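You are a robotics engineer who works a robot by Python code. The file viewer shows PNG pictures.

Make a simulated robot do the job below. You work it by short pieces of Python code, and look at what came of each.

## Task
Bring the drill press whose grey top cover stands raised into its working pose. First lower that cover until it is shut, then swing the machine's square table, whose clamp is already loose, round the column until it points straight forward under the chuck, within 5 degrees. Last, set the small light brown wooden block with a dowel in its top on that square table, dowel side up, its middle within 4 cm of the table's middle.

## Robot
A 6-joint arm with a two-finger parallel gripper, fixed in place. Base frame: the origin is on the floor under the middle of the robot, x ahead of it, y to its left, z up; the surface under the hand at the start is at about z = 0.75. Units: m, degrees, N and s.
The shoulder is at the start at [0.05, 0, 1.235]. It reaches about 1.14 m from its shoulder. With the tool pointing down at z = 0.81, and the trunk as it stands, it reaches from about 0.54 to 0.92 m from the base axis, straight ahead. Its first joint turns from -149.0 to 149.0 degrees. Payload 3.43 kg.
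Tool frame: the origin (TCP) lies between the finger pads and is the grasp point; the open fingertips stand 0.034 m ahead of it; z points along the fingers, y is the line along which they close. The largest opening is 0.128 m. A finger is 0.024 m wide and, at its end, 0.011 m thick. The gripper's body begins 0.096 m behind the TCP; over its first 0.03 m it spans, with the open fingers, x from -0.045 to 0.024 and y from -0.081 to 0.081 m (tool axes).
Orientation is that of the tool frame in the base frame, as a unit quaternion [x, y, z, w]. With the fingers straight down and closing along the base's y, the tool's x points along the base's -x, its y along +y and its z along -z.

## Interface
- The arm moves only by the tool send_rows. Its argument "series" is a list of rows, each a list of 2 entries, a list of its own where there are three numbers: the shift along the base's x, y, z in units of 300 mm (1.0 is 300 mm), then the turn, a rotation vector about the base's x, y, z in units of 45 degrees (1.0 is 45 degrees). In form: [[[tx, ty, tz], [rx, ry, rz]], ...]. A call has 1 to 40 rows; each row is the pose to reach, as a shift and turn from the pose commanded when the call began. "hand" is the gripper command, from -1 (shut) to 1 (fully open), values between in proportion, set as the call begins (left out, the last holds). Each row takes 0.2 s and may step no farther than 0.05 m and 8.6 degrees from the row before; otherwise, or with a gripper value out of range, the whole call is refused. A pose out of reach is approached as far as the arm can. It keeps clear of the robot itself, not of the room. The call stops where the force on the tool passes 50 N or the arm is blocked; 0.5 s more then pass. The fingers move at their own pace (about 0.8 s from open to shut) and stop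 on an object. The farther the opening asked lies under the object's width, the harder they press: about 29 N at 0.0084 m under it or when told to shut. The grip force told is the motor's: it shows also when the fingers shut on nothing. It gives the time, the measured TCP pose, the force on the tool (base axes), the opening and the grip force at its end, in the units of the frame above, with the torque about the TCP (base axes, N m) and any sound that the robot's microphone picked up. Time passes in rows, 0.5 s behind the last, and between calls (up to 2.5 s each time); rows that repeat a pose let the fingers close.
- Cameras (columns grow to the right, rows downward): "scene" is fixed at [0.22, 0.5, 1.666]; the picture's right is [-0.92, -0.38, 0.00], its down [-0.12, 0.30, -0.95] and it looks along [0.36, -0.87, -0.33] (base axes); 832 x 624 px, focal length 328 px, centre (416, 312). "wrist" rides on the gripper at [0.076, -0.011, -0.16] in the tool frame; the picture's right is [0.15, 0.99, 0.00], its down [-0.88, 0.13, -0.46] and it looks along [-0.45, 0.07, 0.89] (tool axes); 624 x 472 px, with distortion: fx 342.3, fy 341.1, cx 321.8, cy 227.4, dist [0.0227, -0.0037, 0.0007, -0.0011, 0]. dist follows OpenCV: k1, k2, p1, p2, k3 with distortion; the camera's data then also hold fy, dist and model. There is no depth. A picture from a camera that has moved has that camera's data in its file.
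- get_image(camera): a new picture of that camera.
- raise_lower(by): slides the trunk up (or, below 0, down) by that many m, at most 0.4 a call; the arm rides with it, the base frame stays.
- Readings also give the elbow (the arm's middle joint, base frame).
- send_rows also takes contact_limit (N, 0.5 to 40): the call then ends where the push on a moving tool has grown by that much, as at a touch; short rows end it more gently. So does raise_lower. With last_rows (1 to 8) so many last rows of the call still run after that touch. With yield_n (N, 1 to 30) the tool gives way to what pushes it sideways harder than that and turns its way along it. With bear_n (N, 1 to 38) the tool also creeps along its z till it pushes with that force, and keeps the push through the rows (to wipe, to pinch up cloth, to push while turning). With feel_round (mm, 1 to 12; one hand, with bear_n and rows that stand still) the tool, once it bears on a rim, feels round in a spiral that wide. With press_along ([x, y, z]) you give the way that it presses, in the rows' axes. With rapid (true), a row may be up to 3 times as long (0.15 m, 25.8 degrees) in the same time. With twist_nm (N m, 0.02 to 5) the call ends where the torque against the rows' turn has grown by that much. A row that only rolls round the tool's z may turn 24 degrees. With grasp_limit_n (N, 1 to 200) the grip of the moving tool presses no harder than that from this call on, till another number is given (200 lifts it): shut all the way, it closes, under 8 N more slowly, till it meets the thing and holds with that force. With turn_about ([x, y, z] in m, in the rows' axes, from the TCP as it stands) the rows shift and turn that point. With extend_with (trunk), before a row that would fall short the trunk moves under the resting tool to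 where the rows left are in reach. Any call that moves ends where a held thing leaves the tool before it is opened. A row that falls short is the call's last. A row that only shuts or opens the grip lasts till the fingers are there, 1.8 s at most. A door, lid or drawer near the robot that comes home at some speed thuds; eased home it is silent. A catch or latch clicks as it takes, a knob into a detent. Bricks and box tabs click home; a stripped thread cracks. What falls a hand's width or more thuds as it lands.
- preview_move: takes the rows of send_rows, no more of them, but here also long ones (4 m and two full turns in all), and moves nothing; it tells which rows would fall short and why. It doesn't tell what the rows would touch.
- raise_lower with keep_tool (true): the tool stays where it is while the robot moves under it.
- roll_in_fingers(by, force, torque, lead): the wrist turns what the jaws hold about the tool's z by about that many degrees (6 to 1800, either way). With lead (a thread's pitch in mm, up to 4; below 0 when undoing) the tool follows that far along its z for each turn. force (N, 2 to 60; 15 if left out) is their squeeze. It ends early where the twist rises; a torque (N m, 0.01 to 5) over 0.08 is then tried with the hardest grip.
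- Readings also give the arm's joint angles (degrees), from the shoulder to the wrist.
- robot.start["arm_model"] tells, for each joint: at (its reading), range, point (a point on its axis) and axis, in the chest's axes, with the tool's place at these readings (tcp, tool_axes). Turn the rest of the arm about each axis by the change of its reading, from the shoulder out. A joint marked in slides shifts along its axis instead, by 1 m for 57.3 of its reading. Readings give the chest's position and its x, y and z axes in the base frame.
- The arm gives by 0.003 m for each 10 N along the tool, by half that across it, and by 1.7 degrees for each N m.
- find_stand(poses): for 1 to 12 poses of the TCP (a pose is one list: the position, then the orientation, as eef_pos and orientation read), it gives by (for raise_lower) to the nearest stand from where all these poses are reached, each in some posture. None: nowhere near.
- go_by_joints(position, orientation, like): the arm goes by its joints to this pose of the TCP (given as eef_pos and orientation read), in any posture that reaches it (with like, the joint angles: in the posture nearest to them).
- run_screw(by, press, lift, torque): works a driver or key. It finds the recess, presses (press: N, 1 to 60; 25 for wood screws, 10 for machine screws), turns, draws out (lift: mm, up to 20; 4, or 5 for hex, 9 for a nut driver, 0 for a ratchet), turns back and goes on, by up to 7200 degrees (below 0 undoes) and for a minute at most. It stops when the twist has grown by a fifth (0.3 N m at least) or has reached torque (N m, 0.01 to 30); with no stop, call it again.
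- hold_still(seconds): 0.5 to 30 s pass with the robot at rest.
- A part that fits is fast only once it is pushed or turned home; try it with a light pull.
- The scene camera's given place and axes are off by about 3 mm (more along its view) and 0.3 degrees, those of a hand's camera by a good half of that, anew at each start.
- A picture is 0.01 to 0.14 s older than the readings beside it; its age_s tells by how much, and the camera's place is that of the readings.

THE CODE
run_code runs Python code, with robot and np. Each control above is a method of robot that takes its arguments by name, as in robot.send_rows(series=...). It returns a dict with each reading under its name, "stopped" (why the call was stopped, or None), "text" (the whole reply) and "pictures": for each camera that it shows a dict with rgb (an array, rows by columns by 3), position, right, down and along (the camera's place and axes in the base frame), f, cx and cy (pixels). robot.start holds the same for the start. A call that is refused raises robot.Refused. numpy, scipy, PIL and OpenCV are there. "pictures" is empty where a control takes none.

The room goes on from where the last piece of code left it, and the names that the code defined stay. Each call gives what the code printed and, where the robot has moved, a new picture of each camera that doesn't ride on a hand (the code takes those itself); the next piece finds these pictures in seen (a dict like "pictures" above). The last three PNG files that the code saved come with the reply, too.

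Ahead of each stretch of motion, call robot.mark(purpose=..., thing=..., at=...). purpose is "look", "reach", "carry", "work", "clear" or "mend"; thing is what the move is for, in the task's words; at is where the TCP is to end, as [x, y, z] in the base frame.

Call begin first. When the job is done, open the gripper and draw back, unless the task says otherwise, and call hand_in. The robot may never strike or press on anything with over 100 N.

Request:
begin()

```text
The code runs in /workdir/runs/start0.
time: 0.0
eef_pos: [0.738, -0.357, 1.2851]
orientation: [0.0, 1.0, 0.0, 0.001]
ft_force: [-1.1, -0.3, 1.0]
wrist_torque: [0.02, 0.03, 0.0]
finger_gap: 0.128
grip_force: 0.0
joint angles: [27.5, 110.9, 0.0, 17.8, 0.0, -110.9, -27.5]
elbow: [0.6551, -0.3137, 1.4983]
trunk travel left (down, up): [-0.71, 0.0]
chest position: [0.0007, -0.0003, 1.2338]
chest axes: [[1.0, 0.0, 0.0001], [0.0, 1.0, 0.0], [-0.0001, 0.0, 1.0]]
at 0 s; pictures: scene
```

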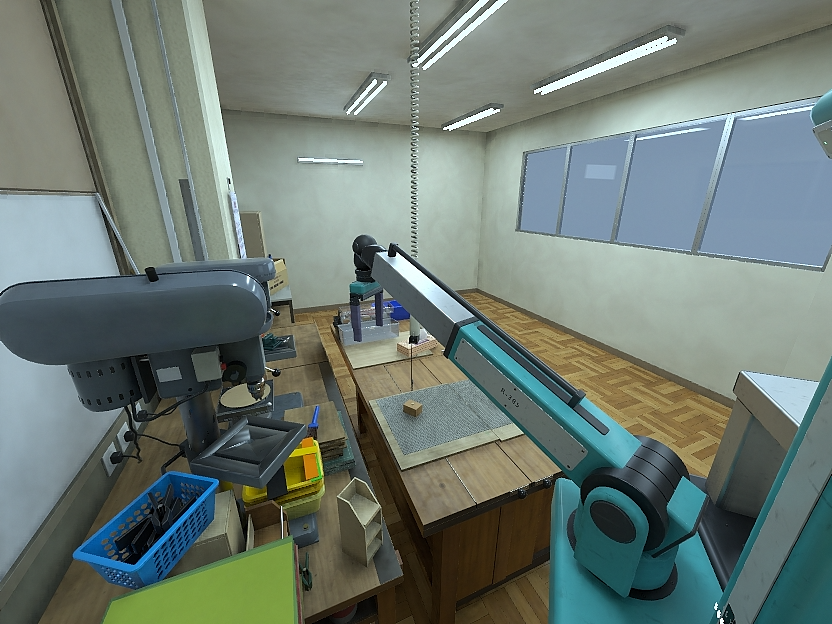

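```python
from PIL import Image
import cv2
print({k:v for k,v in robot.start.items() if k not in('pictures','text')})
s=robot.get_image(camera='scene'); w=robot.get_image(camera='wrist')
print(s['text']);print(w['text'])
S0=s['pictures']['scene'];W0=w['pictures']['wrist']
print({k:v for k,v in S0.items() if k!='rgb'});print({k:v for k,v in W0.items() if k!='rgb'})
def crop(p,box,sc,name):
    im=Image.fromarray(p['rgb']).crop(box); im=im.resize((int(im.width*sc),int(im.height*sc)),Image.LANCZOS); im.save(name)
crop(S0,(0,220,340,520),4,'a.png')
crop(S0,(300,260,560,520),4,'b.png')
crop(W0,(0,0,624,472),2,'c.png')
```

```text
{'stopped': None, 'time': 0.0, 'eef_pos': [0.738, -0.357, 1.2851], 'orientation': [0.0, 1.0, 0.0, 0.001], 'ft_force': [-1.1, -0.3, 1.0], 'wrist_torque': [0.02, 0.03, 0.0], 'finger_gap': 0.128, 'grip_force': 0.0, 'joint angles': [27.5, 110.9, 0.0, 17.8, 0.0, -110.9, -27.5], 'elbow': [0.6551, -0.3137, 1.4983], 'trunk travel left (down, up)': [-0.71, 0.0], 'chest position': [0.0007, -0.0003, 1.2338], 'chest axes': [[1.0, 0.0, 0.0001], [0.0, 1.0, 0.0], [-0.0001, 0.0, 1.0]], 'arm_model': {'at': [27.46, 110.9, 0.0, 17.83, 0.0, -110.89, -27.46], 'range': [[-147.0, 147.0], [38.0, 138.0], [0.0, 0.0], [0.0, 22.0], [-164.0, 164.0], [-115.0, 115.0], [-172.0, 172.0]], 'point': [[0.0501, 0.0, -0.1298], [0.0501, 0.0, 0.0002], [0.3817, -0.1723, 0.1428], [0.6562, -0.315, 0.2609], [0.6562, -0.315, 0.2609], [0.7391, -0.358, 0.2966], [0.7391, -0.358, 0.2316]], 'axis': [[-0.0001, 0.0, -1.0], [-0.4611, -0.8873, 0.0], [0.0, 0.0, 0.0], [0.829, -0.4308, 0.3566], [0.829, -0.4308, 0.3566], [-0.4611, -0.8873, 0.0], [0.0, 0.0, -1.0]], 'slides': [False, False, False, True, False, False, False], 'tcp': [0.7391, -0.3581, 0.0506], 'tool_axes': [[-1.0, 0.0001, 0.0], [0.0001, 1.0, 0.0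], [0.0, 0.0, -1.0]]}}
taken
taken
{'position': array([0.22 , 0.5  , 1.666]), 'right': array([-0.9237, -0.3832,  0.    ]), 'down': array([-0.1247,  0.3004, -0.9456]), 'along': array([ 0.3624, -0.8734, -0.3253]), 'f': 327.9, 'cx': 416.0, 'cy': 312.0, 'age_s': 0.061}
{'position': array([ 0.662 , -0.3682,  1.4446]), 'right': array([-0.1464,  0.9892, -0.0014]), 'down': array([0.8808, 0.1309, 0.455 ]), 'along': array([ 0.4503,  0.0654, -0.8905]), 'f': 342.3, 'cx': 321.8, 'cy': 227.4, 'fy': 341.1, 'dist': array([ 0.0227, -0.0037,  0.0007, -0.0011,  0.    ]), 'model': 'radial', 'age_s': 0.019}
at 0 s; pictures: a.png, b.png, c.png
```

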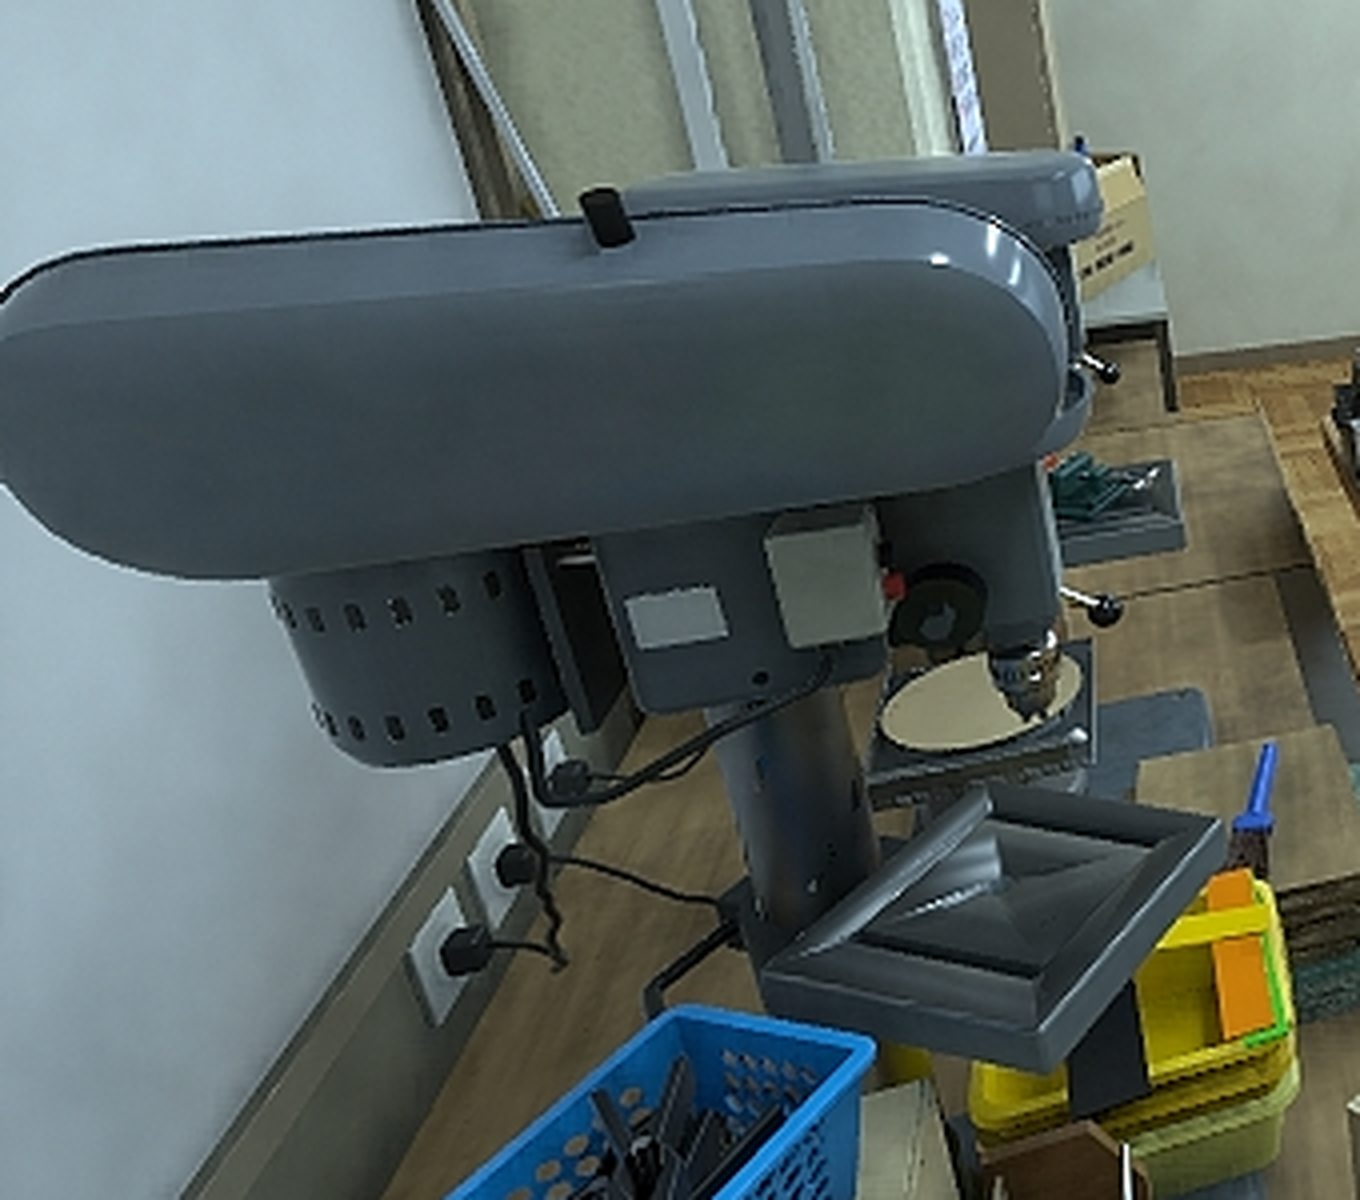

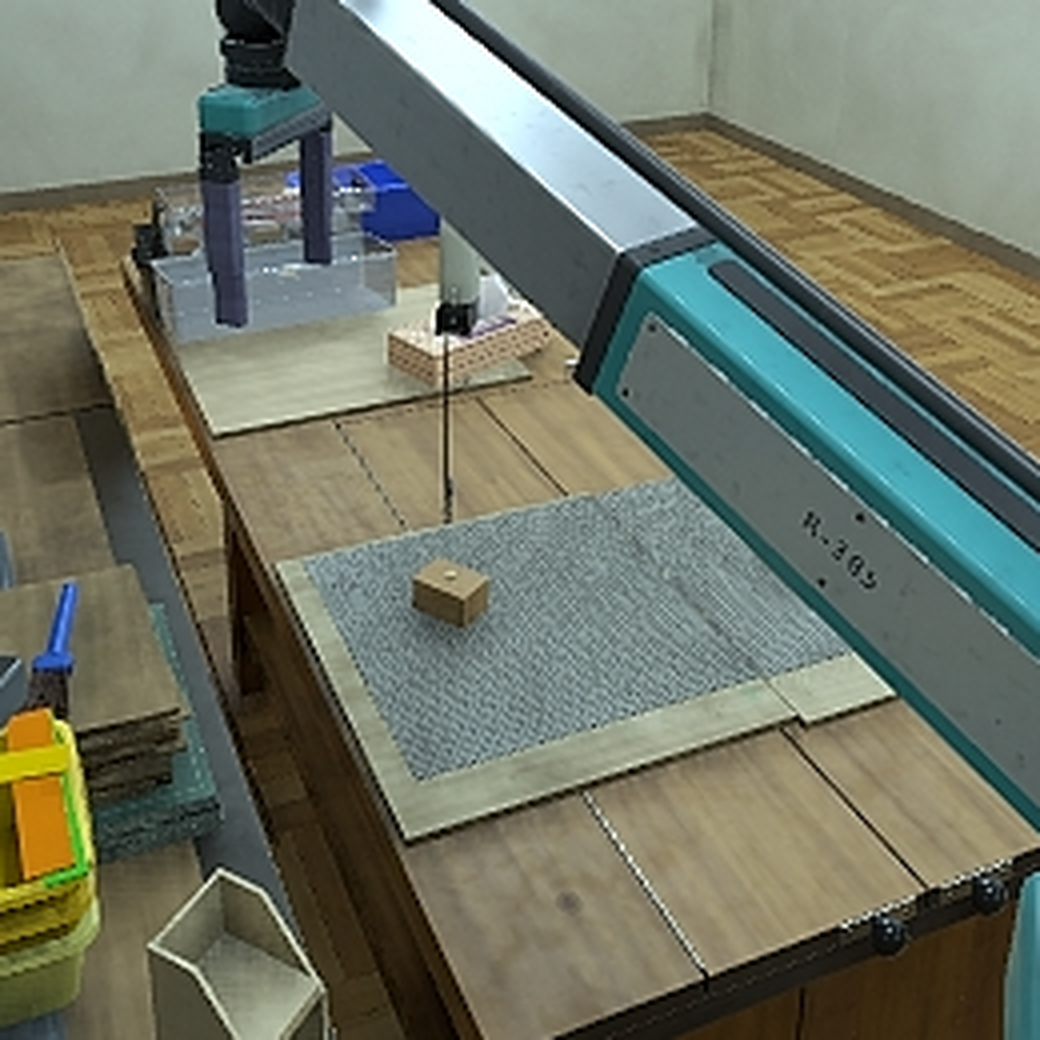

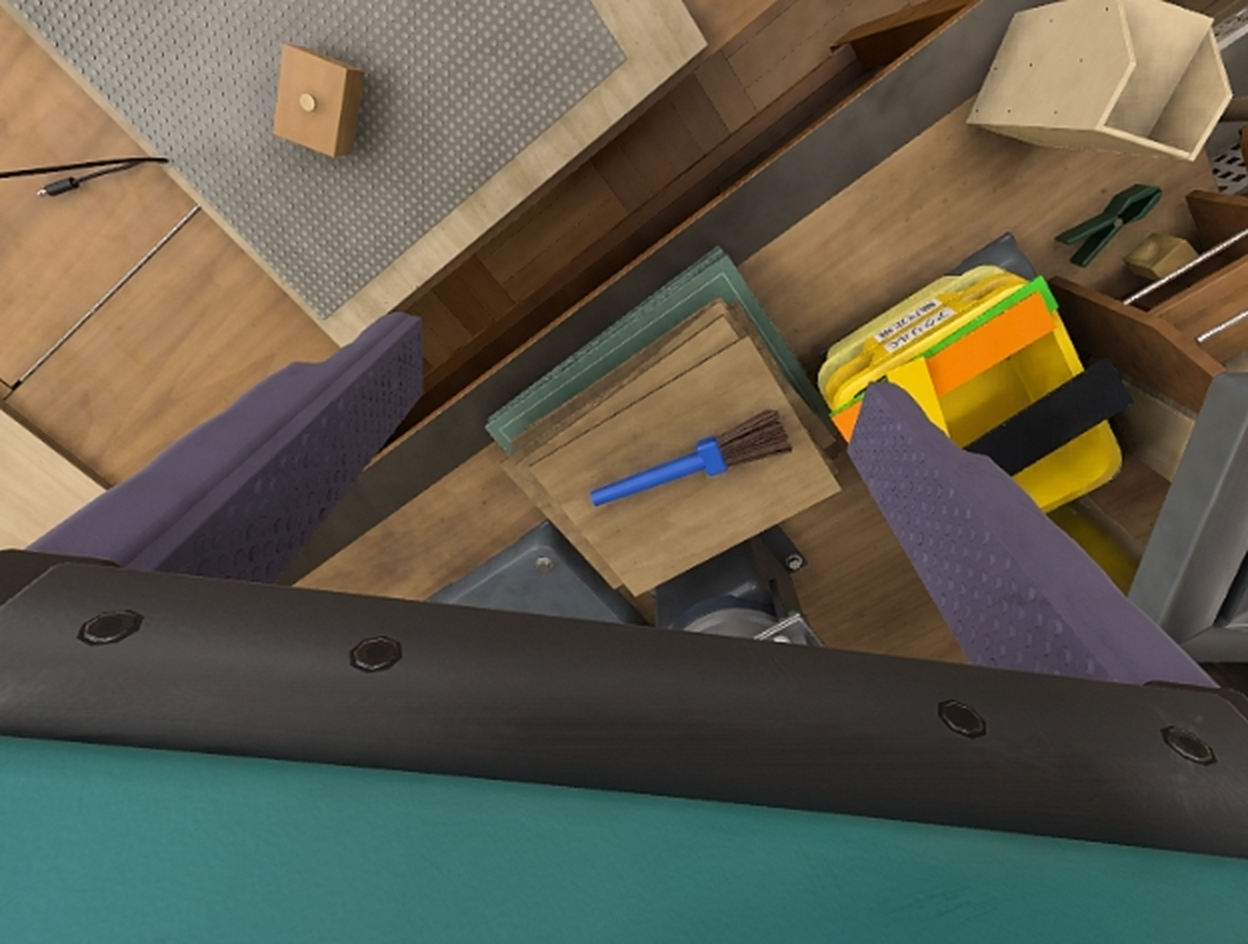

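```python
from PIL import ImageDraw
from scipy.spatial.transform import Rotation as Rot
np.set_printoptions(precision=4,suppress=True)
def ray(p,u,v):
    if 'dist' in p and p.get('dist') is not None:
        K=np.array([[p['f'],0,p['cx']],[0,p['fy'],p['cy']],[0,0,1]])
        x,y=cv2.undistortPoints(np.array([[[u,v]]],float),K,np.array(p['dist']))[0,0]
    else:
        x=(u-p['cx'])/p['f'];y=(v-p['cy'])/p['f']
    d=np.array(p['along'])+x*np.array(p['right'])+y*np.array(p['down'])
    return np.array(p['position']),d/np.linalg.norm(d)
def atz(p,u,v,z):
    o,d=ray(p,u,v);return o+d*(z-o[2])/d[2]
def proj(p,X):
    X=np.atleast_2d(X)-p['position']
    z=X@p['along'];x=X@p['right']/z;y=X@p['down']/z
    if p.get('dist') is not None:
        k1,k2,p1,p2,k3=p['dist'];r2=x*x+y*y;k=1+k1*r2+k2*r2*r2
        x,y=x*k+2*p1*x*y+p2*(r2+2*x*x),y*k+p1*(r2+2*y*y)+2*p2*x*y
    return np.c_[p['cx']+p['f']*x,p['cy']+p.get('fy',p['f'])*y]
def tri(*obs):
    A=np.zeros((3,3));b=np.zeros(3);rs=[ray(*o) for o in obs]
    for o,d in rs:
        M=np.eye(3)-np.outer(d,d);A+=M;b+=M@o
    X=np.linalg.solve(A,b)
    return X,[round(float(np.linalg.norm(np.cross(X-o,d))),4) for o,d in rs]
def gcrop(p,box,sc,name,step=10,gain=1.0,pts=None,lines=None):
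    a=np.clip(255*(p['rgb']/255.0)**(1/gain),0,255).astype(np.uint8)
    im=Image.fromarray(a).crop(box); im=im.resize((int(im.width*sc),int(im.height*sc)),Image.BICUBIC)
    d=ImageDraw.Draw(im)
    for u in range((box[0]//step+1)*step,box[2],step):
        x=(u-box[0])*sc; d.line([(x,0),(x,8)],fill='red'); d.text((x+2,8),str(u),fill='yellow')
        for v in range((box[1]//step+1)*step,box[3],step):
            y=(v-box[1])*sc; d.ellipse([x-1,y-1,x+1,y+1],fill='red')
    for v in range((box[1]//step+1)*step,box[3],step):
        y=(v-box[1])*sc; d.line([(0,y),(8,y)],fill='red'); d.text((10,y-5),str(v),fill='yellow')
    if pts is not None:
        for u,v in proj(p,pts):
            x=(u-box[0])*sc;y=(v-box[1])*sc;d.ellipse([x-4,y-4,x+4,y+4],outline='lime')
    if lines is not None:
        for L in lines:
            q=(proj(p,L)-np.array(box[:2]))*sc; d.line([tuple(x) for x in q],fill='lime')
    im.save(name)
# average several pictures to lower the grain
def avg(cam,n=6):
    ps=[robot.get_image(camera=cam)['pictures'][cam] for i in range(n)]
    p=dict(ps[0]);p['rgb']=np.mean([q['rgb'] for q in ps],0).astype(np.uint8);return p
S0=avg('scene');W0=avg('wrist')
gcrop(S0,(170,360,330,500),8,'a.png',gain=1.5)
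gcrop(W0,(464,0,624,360),4,'b.png',step=20)
gcrop(S0,(120,240,300,400),7,'c.png',gain=1.5)
print('dowel',tri((S0,412.8,403.6),(W0,153.5,51)))
print('mat corner',tri((S0,402,470),(W0,353,23)))
print('brush end',tri((S0,317.5,406),(W0,297,249)))
```

```text
dowel (array([ 0.7041, -0.6373,  0.8143]), [0.0029, 0.0029])
mat corner (array([ 0.6124, -0.3221,  0.7656]), [0.0018, 0.0018])
brush end (array([ 0.9943, -0.3658,  0.897 ]), [0.0036, 0.0036])
at 0 s; pictures: a.png, b.png, c.png
```

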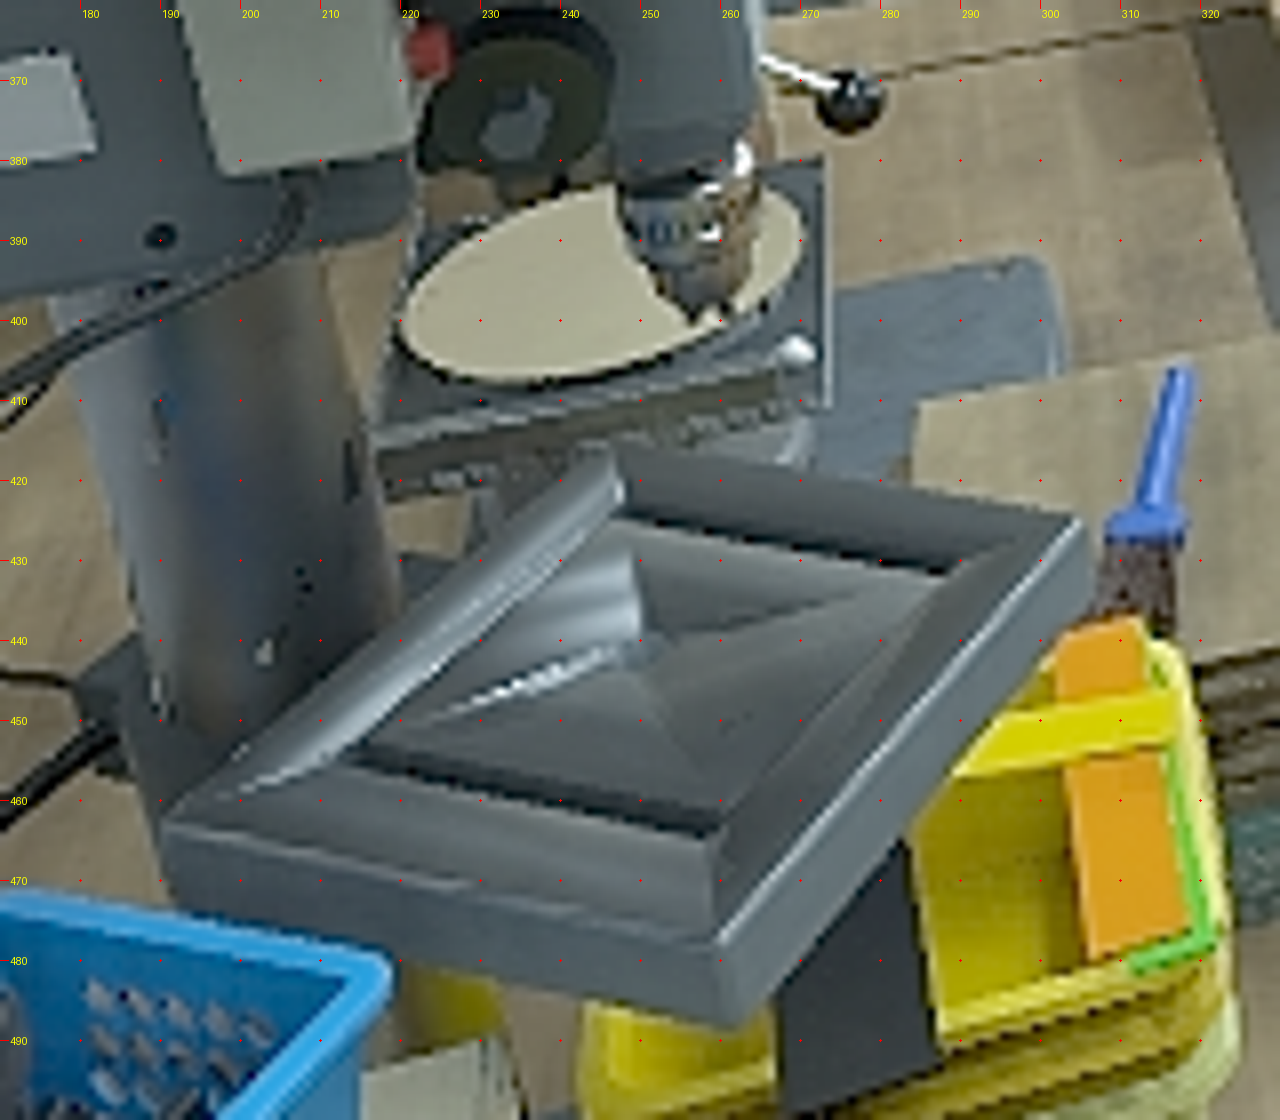

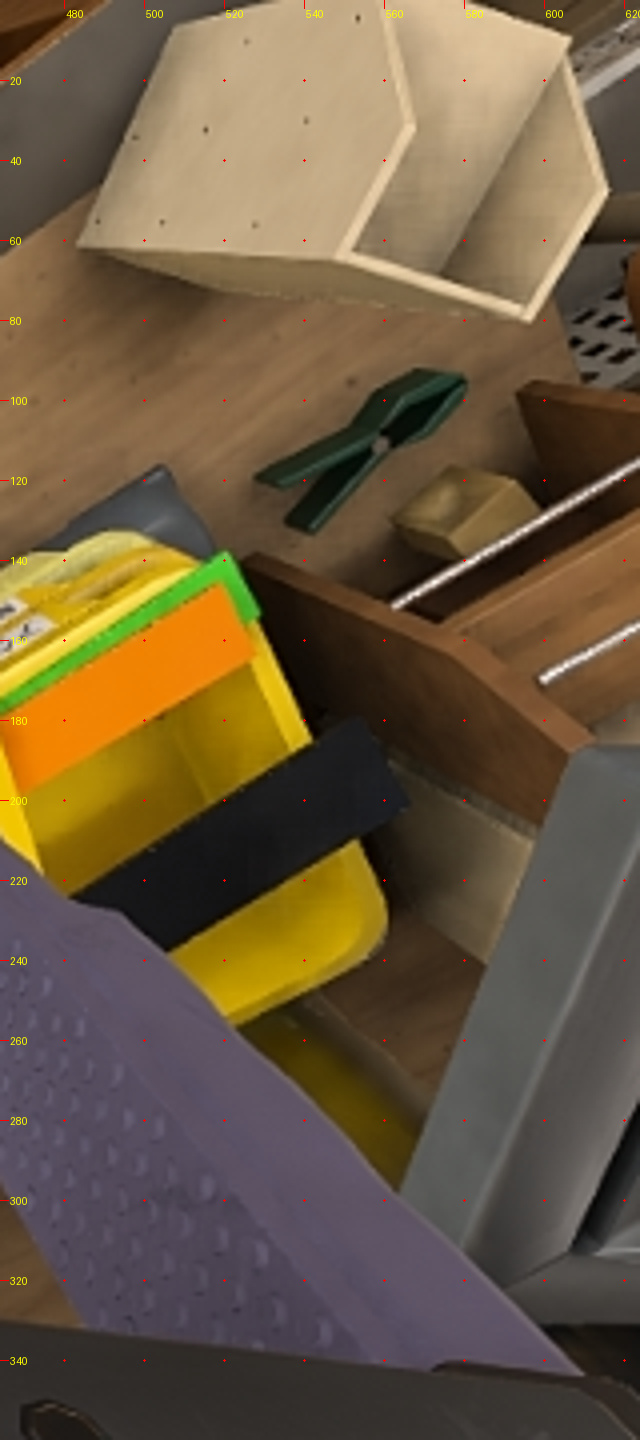

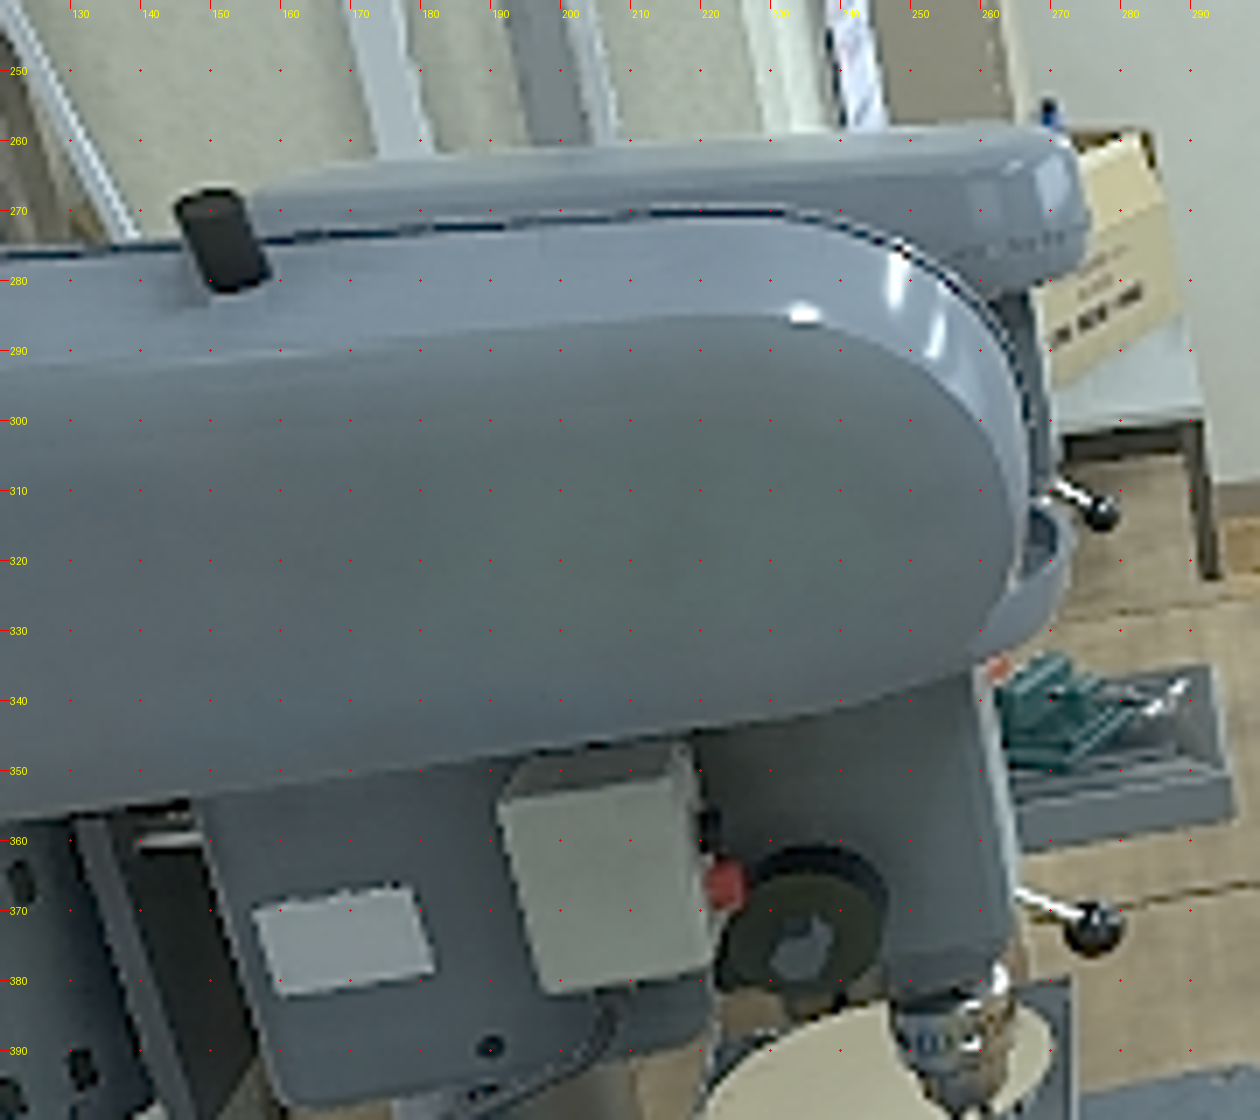

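```python
print('B',tri((S0,305,424.5),(W0,628,189)))
print('B low',tri((S0,306.5,433),(W0,607,187)))
print('A inner',tri((S0,246.5,425),(W0,608,312)))
for z in (1.10,1.12,1.14,1.16,1.18,1.2):
    P=[atz(S0,u,v,z) for u,v in [(246,416),(305,424.5),(260,478),(190,463)]]
    print(z,np.array(P)[:,:2].round(3).tolist(),[round(np.linalg.norm(P[i]-P[(i+1)%4]),3) for i in range(4)],[round(np.degrees(np.arctan2(*(P[(i+1)%4]-P[i])[[1,0]])),1) for i in range(4)])
# bench edge direction
a=atz(W0,490,0,0.75);b=atz(W0,185,231,0.75);print(a,b,np.degrees(np.arctan2(*(b-a)[[1,0]])))
for uv in [((20,284),(230,270)),((60,364),(240,341))]:
    a=atz(S0,*uv[0],1.45);b=atz(S0,*uv[1],1.45);print(a,b,np.degrees(np.arctan2(*(b-a)[[1,0]])))
```

```text
B (array([ 0.746 , -0.0407,  1.1163]), [0.0069, 0.0069])
B low (array([ 0.7497, -0.0415,  1.0902]), [0.0031, 0.0031])
A inner (array([0.892 , 0.0174, 1.116 ]), [0.0007, 0.0007])
1.1 [[0.946, -0.025], [0.771, -0.058], [0.74, 0.121], [0.921, 0.15]] [np.float64(0.178), np.float64(0.181), np.float64(0.183), np.float64(0.176)] [np.float64(-169.2), np.float64(99.8), np.float64(9.1), np.float64(-81.8)]
1.12 [[0.92, -0.006], [0.751, -0.038], [0.722, 0.134], [0.896, 0.162]] [np.float64(0.172), np.float64(0.175), np.float64(0.176), np.float64(0.17)] [np.float64(-169.2), np.float64(99.8), np.float64(9.1), np.float64(-81.8)]
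1.14 [[0.895, 0.013], [0.732, -0.019], [0.703, 0.147], [0.871, 0.174]] [np.float64(0.166), np.float64(0.168), np.float64(0.17), np.float64(0.164)] [np.float64(-169.2), np.float64(99.8), np.float64(9.1), np.float64(-81.8)]
1.16 [[0.869, 0.031], [0.712, 0.001], [0.685, 0.161], [0.846, 0.187]] [np.float64(0.159), np.float64(0.162), np.float64(0.163), np.float64(0.157)] [np.float64(-169.2), np.float64(99.8), np.float64(9.1), np.float64(-81.8)]
1.18 [[0.843, 0.05], [0.693, 0.021], [0.667, 0.174], [0.822, 0.199]] [np.float64(0.153), np.float64(0.156), np.float64(0.157), np.float64(0.151)] [np.float64(-169.2), np.float64(99.8), np.float64(9.1), np.float64(-81.8)]
1.2 [[0.818, 0.068], [0.674, 0.041], [0.648, 0.188], [0.797, 0.212]] [np.float64(0.147), np.float64(0.149), np.float64(0.151), np.float64(0.145)] [np.float64(-169.2), np.float64(99.8), np.float64(9.1), np.float64(-81.8)]
[ 0.5443 -0.0998  0.75  ] [ 1.0682 -0.6245  0.75  ] -45.04603504770123
[1.5348 0.1147 1.45  ] [ 1.1746 -0.2347  1.45  ] -135.8740641771644
[0.8315 0.3138 1.45  ] [0.6675 0.1613 1.45  ] -137.09620208249117
at 0 s; pictures: none, as the robot has not moved
```

```python
def atplane(p,u,v,P0,n):
    o,d=ray(p,u,v);return o+d*((P0-o)@n)/(d@n)
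P=np.array([atz(S0,u,v,1.12) for u,v in [(246,416),(305,424.5),(260,478),(190,463)]]);Tc=P.mean(0);print(Tc)
a=np.radians(9.5);n=np.array([-np.sin(a),np.cos(a),0])
for uv in [(178,400),(213,400),(196,400),(185,430),(219,430),(202.5,430)]:
    print(uv,atplane(S0,*uv,Tc,n))
C=atplane(S0,202.5,430,Tc,n);C[2]=0
F=np.array([-1,-1,0])/2**.5;L=np.array([1,-1,0])/2**.5;Z=np.array([0,0,1.])
def M(X):
    X=np.array(X)-C;return np.array([X@F,X@L,X@Z]).T
def Wd(f,l,z): return C+f*F+l*L+z*Z
print('table',M(Tc),np.linalg.norm((Tc-C)[:2]))
for nm,uv in dict(chuck=(258,400),quill=(255,378),trayfront=(272,317),trayfrontlow=(270,328)).items():
    print(nm,M(atplane(S0,*uv,C,L)))
for nm,uv in dict(knobtop=(150,268.5),knobbase=(154,280),rim=(200,271.5),topedge=(200,286),low=(200,346),front=(266,312),ball=(276,372),ball2=(277,313)).items():
    print(nm,[M(atplane(S0,*uv,C+l*L,L)).round(3).tolist() for l in (-0.15,-0.1,-0.05,0,0.1)])
gcrop(S0,(0,250,160,420),7,'a.png',gain=1.5)
gcrop(S0,(220,260,300,360),12,'b.png',gain=1.2)
```

```text
[0.8222 0.0629 1.12  ]
(178, 400) [1.0083 0.094  1.2092]
(213, 400) [0.906  0.0769 1.225 ]
(196, 400) [0.9548 0.0851 1.2175]
(185, 430) [1.0123 0.0947 1.1214]
(219, 430) [0.909  0.0774 1.1403]
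(202.5, 430) [0.9582 0.0856 1.1313]
table [ 0.1122 -0.0801  1.12  ] 0.1378704838525839
chuck [ 0.1312 -0.      1.1831]
quill [ 0.1334 -0.      1.2462]
trayfront [ 0.1926 -0.      1.399 ]
trayfrontlow [ 0.1845 -0.      1.3719]
knobtop [[0.027, -0.15, 1.557], [0.012, -0.1, 1.549], [-0.003, -0.05, 1.541], [-0.019, -0.0, 1.533], [-0.049, 0.1, 1.517]]
knobbase [[0.028, -0.15, 1.538], [0.013, -0.1, 1.528], [-0.002, -0.05, 1.519], [-0.017, -0.0, 1.509], [-0.047, 0.1, 1.49]]
rim [[0.096, -0.15, 1.547], [0.086, -0.1, 1.538], [0.076, -0.05, 1.529], [0.066, -0.0, 1.52], [0.046, 0.1, 1.502]]
topedge [[0.092, -0.15, 1.521], [0.081, -0.1, 1.51], [0.071, -0.05, 1.499], [0.061, -0.0, 1.489], [0.04, 0.1, 1.467]]
low [[0.071, -0.15, 1.409], [0.059, -0.1, 1.389], [0.047, -0.05, 1.37], [0.035, -0.0, 1.351], [0.011, 0.1, 1.312]]
front [[0.19, -0.15, 1.46], [0.187, -0.1, 1.444], [0.184, -0.05, 1.429], [0.181, -0.0, 1.413], [0.175, 0.1, 1.382]]
ball [[0.191, -0.15, 1.329], [0.188, -0.1, 1.303], [0.185, -0.05, 1.278], [0.183, -0.0, 1.252], [0.177, 0.1, 1.202]]
ball2 [[0.209, -0.15, 1.455], [0.208, -0.1, 1.439], [0.206, -0.05, 1.423], [0.205, -0.0, 1.408], [0.202, 0.1, 1.376]]
at 0 s; pictures: a.png, b.png
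```

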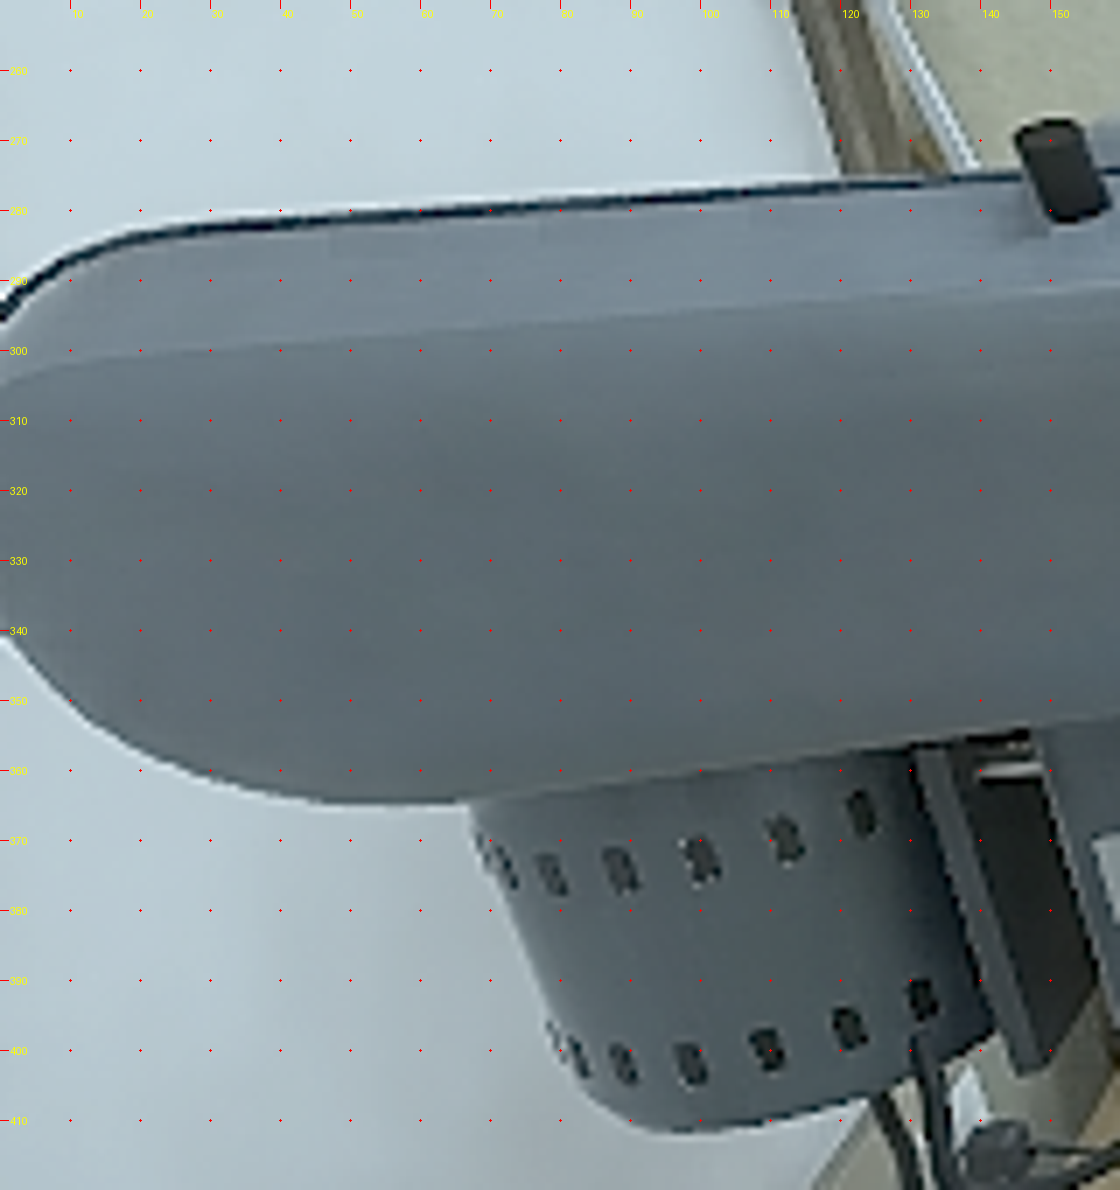

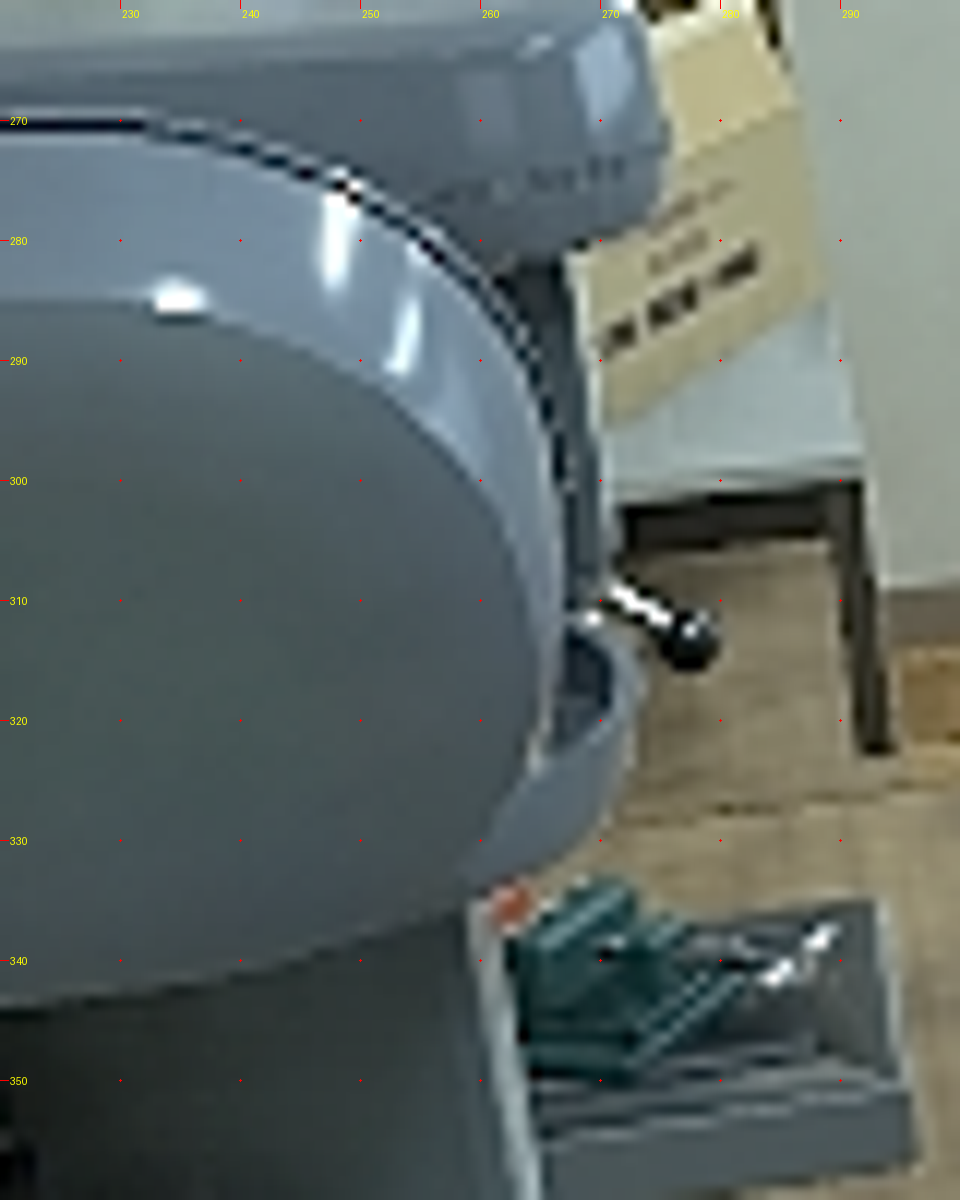

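```python
def Rzx(z,x):
    z=np.array(z,float);z/=np.linalg.norm(z);x=np.array(x,float);x=x-z*(x@z);x/=np.linalg.norm(x)
    return Rot.from_matrix(np.c_[x,np.cross(z,x),z])
def Rhp(head,pitch,camtop=False):
    h,p=np.radians([head,pitch]);z=[np.cos(h)*np.cos(p),np.sin(h)*np.cos(p),-np.sin(p)]
    x=np.array([np.cos(h)*np.sin(p),np.sin(h)*np.sin(p),np.cos(p)])
    return Rzx(z,x if camtop else -x)
cmd=[np.array(robot.start['eef_pos']),Rot.from_quat(robot.start['orientation'])]
R0=cmd[1]
camT=dict(pos=R0.inv().apply(W0['position']-cmd[0]),right=R0.inv().apply(W0['right']),down=R0.inv().apply(W0['down']),along=R0.inv().apply(W0['along']))
def camat(p,R):
    q=dict(W0);q.update(position=p+R.apply(camT['pos']),right=R.apply(camT['right']),down=R.apply(camT['down']),along=R.apply(camT['along']));return q
def torows(poses):
    return [[((p-cmd[0])/0.3).tolist(),(np.degrees((R*cmd[1].inv()).as_rotvec())/45).tolist()] for p,R in poses]
def ease(n,ramp=3):
    w=np.array([min(1,(i+0.6)/ramp,(n-i-0.4)/ramp) for i in range(n)]);return np.cumsum(w)/w.sum()
def resample(dense,dp=0.04,da=7.5,ramp=3):
    c=[0]
    for (p,R),(q,S) in zip(dense[:-1],dense[1:]):
        c.append(c[-1]+max(np.linalg.norm(q-p)/dp,np.degrees((S*R.inv()).magnitude())/da,1e-9))
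    c=np.array(c);n=max(2,int(np.ceil(c[-1])))
    while np.max(np.diff(np.r_[0,ease(n,ramp)]))*c[-1]>1.0:n+=1
    out=[]
    for s in ease(n,ramp)*c[-1]:
        i=min(np.searchsorted(c,s,side='right')-1,len(c)-2);t=(s-c[i])/(c[i+1]-c[i])
        (p,R),(q,S)=dense[i],dense[i+1]
        out.append((p+t*(q-p),Rot.from_rotvec(t*(S*R.inv()).as_rotvec())*R))
    return out
def line(a,b,n=40):
    return [(a[0]+t*(b[0]-a[0]),Rot.from_rotvec(t*(b[1]*a[1].inv()).as_rotvec())*a[1]) for t in np.linspace(0,1,n)]
def send(poses,**kw):
    global last
    r=robot.send_rows(series=torows(poses),**kw);last=r
    if r['stopped'] is None: cmd[0],cmd[1]=poses[-1]
    else: cmd[0],cmd[1]=np.array(r['eef_pos']),Rot.from_quat(r['orientation'])
    print(r['text']);print('err mm',(np.array(r['eef_pos'])-poses[-1][0])*1000,'deg',np.degrees((Rot.from_quat(r['orientation'])*poses[-1][1].inv()).magnitude()))
    return r
SH=np.array([0.0508,-0.0003,1.234])
def reach(p,R): return np.linalg.norm(p-0.246*R.apply([0,0,1])-SH)
p1=Wd(0.40,0.05,1.46);R1=Rhp(50,28)
print(p1,reach(p1,R1))
print(proj(camat(p1,R1),[Wd(0.02,-0.125,1.55),Wd(0.19,0,1.4),Wd(0.19,-0.1,1.46),Wd(0.177,0.1,1.2),Wd(0.1,0.12,1.4),Wd(0.131,0,1.183),Tc]))
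path=resample(line(cmd,(p1,R1)));print(len(path))
print(robot.preview_move(series=torows(path))['text'])
print('cable',tri((S0,412,385),(W0,83,80)))
```

```text
[ 0.7107 -0.2325  1.46  ] 0.7390962781320476
[[382.0655 291.9034]
 [343.2498 178.3421]
 [418.3887 240.8817]
 [278.5367  -5.6908]
 [242.9074 174.274 ]
 [354.6833  23.2741]
 [411.6911  -0.2381]]
14
every row is in reach
cable (array([ 0.76  , -0.7484,  0.8311]), [0.0014, 0.0014])
at 0 s; pictures: scene
```

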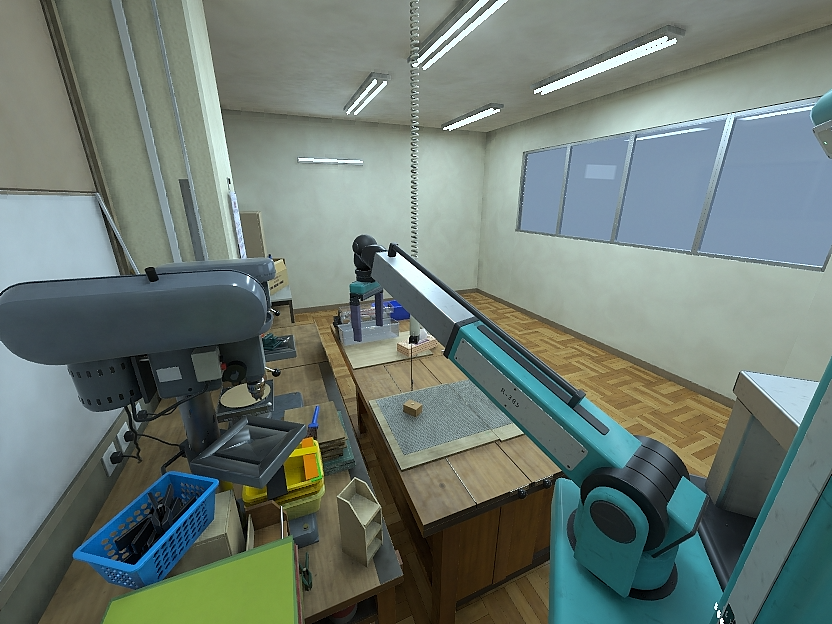

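```python
p1=Wd(0.42,0.04,1.46);R1=Rhp(50,29)
robot.mark(purpose='reach',thing='grey top cover of the drill press',at=p1.tolist())
send(resample(line(cmd,(p1,R1))))
W1=avg('wrist')
gcrop(W1,(0,0,624,340),2.4,'a.png',step=20,gain=1.3)
gcrop(W1,(240,150,460,330),6,'b.png',step=10,gain=1.3)
gcrop(W1,(240,0,460,180),6,'c.png',step=10,gain=1.3)
```

```text
time: 3.2
eef_pos: [0.6905, -0.2415, 1.4589]
orientation: [-0.366, 0.781, 0.215, 0.459]
ft_force: [-0.1, 0.2, -0.3]
wrist_torque: [0.02, 0.0, -0.02]
finger_gap: 0.128
grip_force: 0.0
joint angles: [39.0, 118.1, 0.0, 12.1, 63.5, -102.5, -64.7]
elbow: [0.4854, -0.351, 1.532]
joints allow a turn about the tool's z of: [40.0, -100.0]
trunk travel left (down, up): [-0.71, 0.0]
chest position: [0.0007, -0.0003, 1.2338]
chest axes: [[1.0, 0.0, 0.0001], [0.0, 1.0, 0.0], [-0.0001, 0.0, 1.0]]
err mm [ 0.9729 -1.8809 -1.1   ] deg 0.24374911905124952
at 3 s; pictures: scene, a.png, b.png, c.png
```

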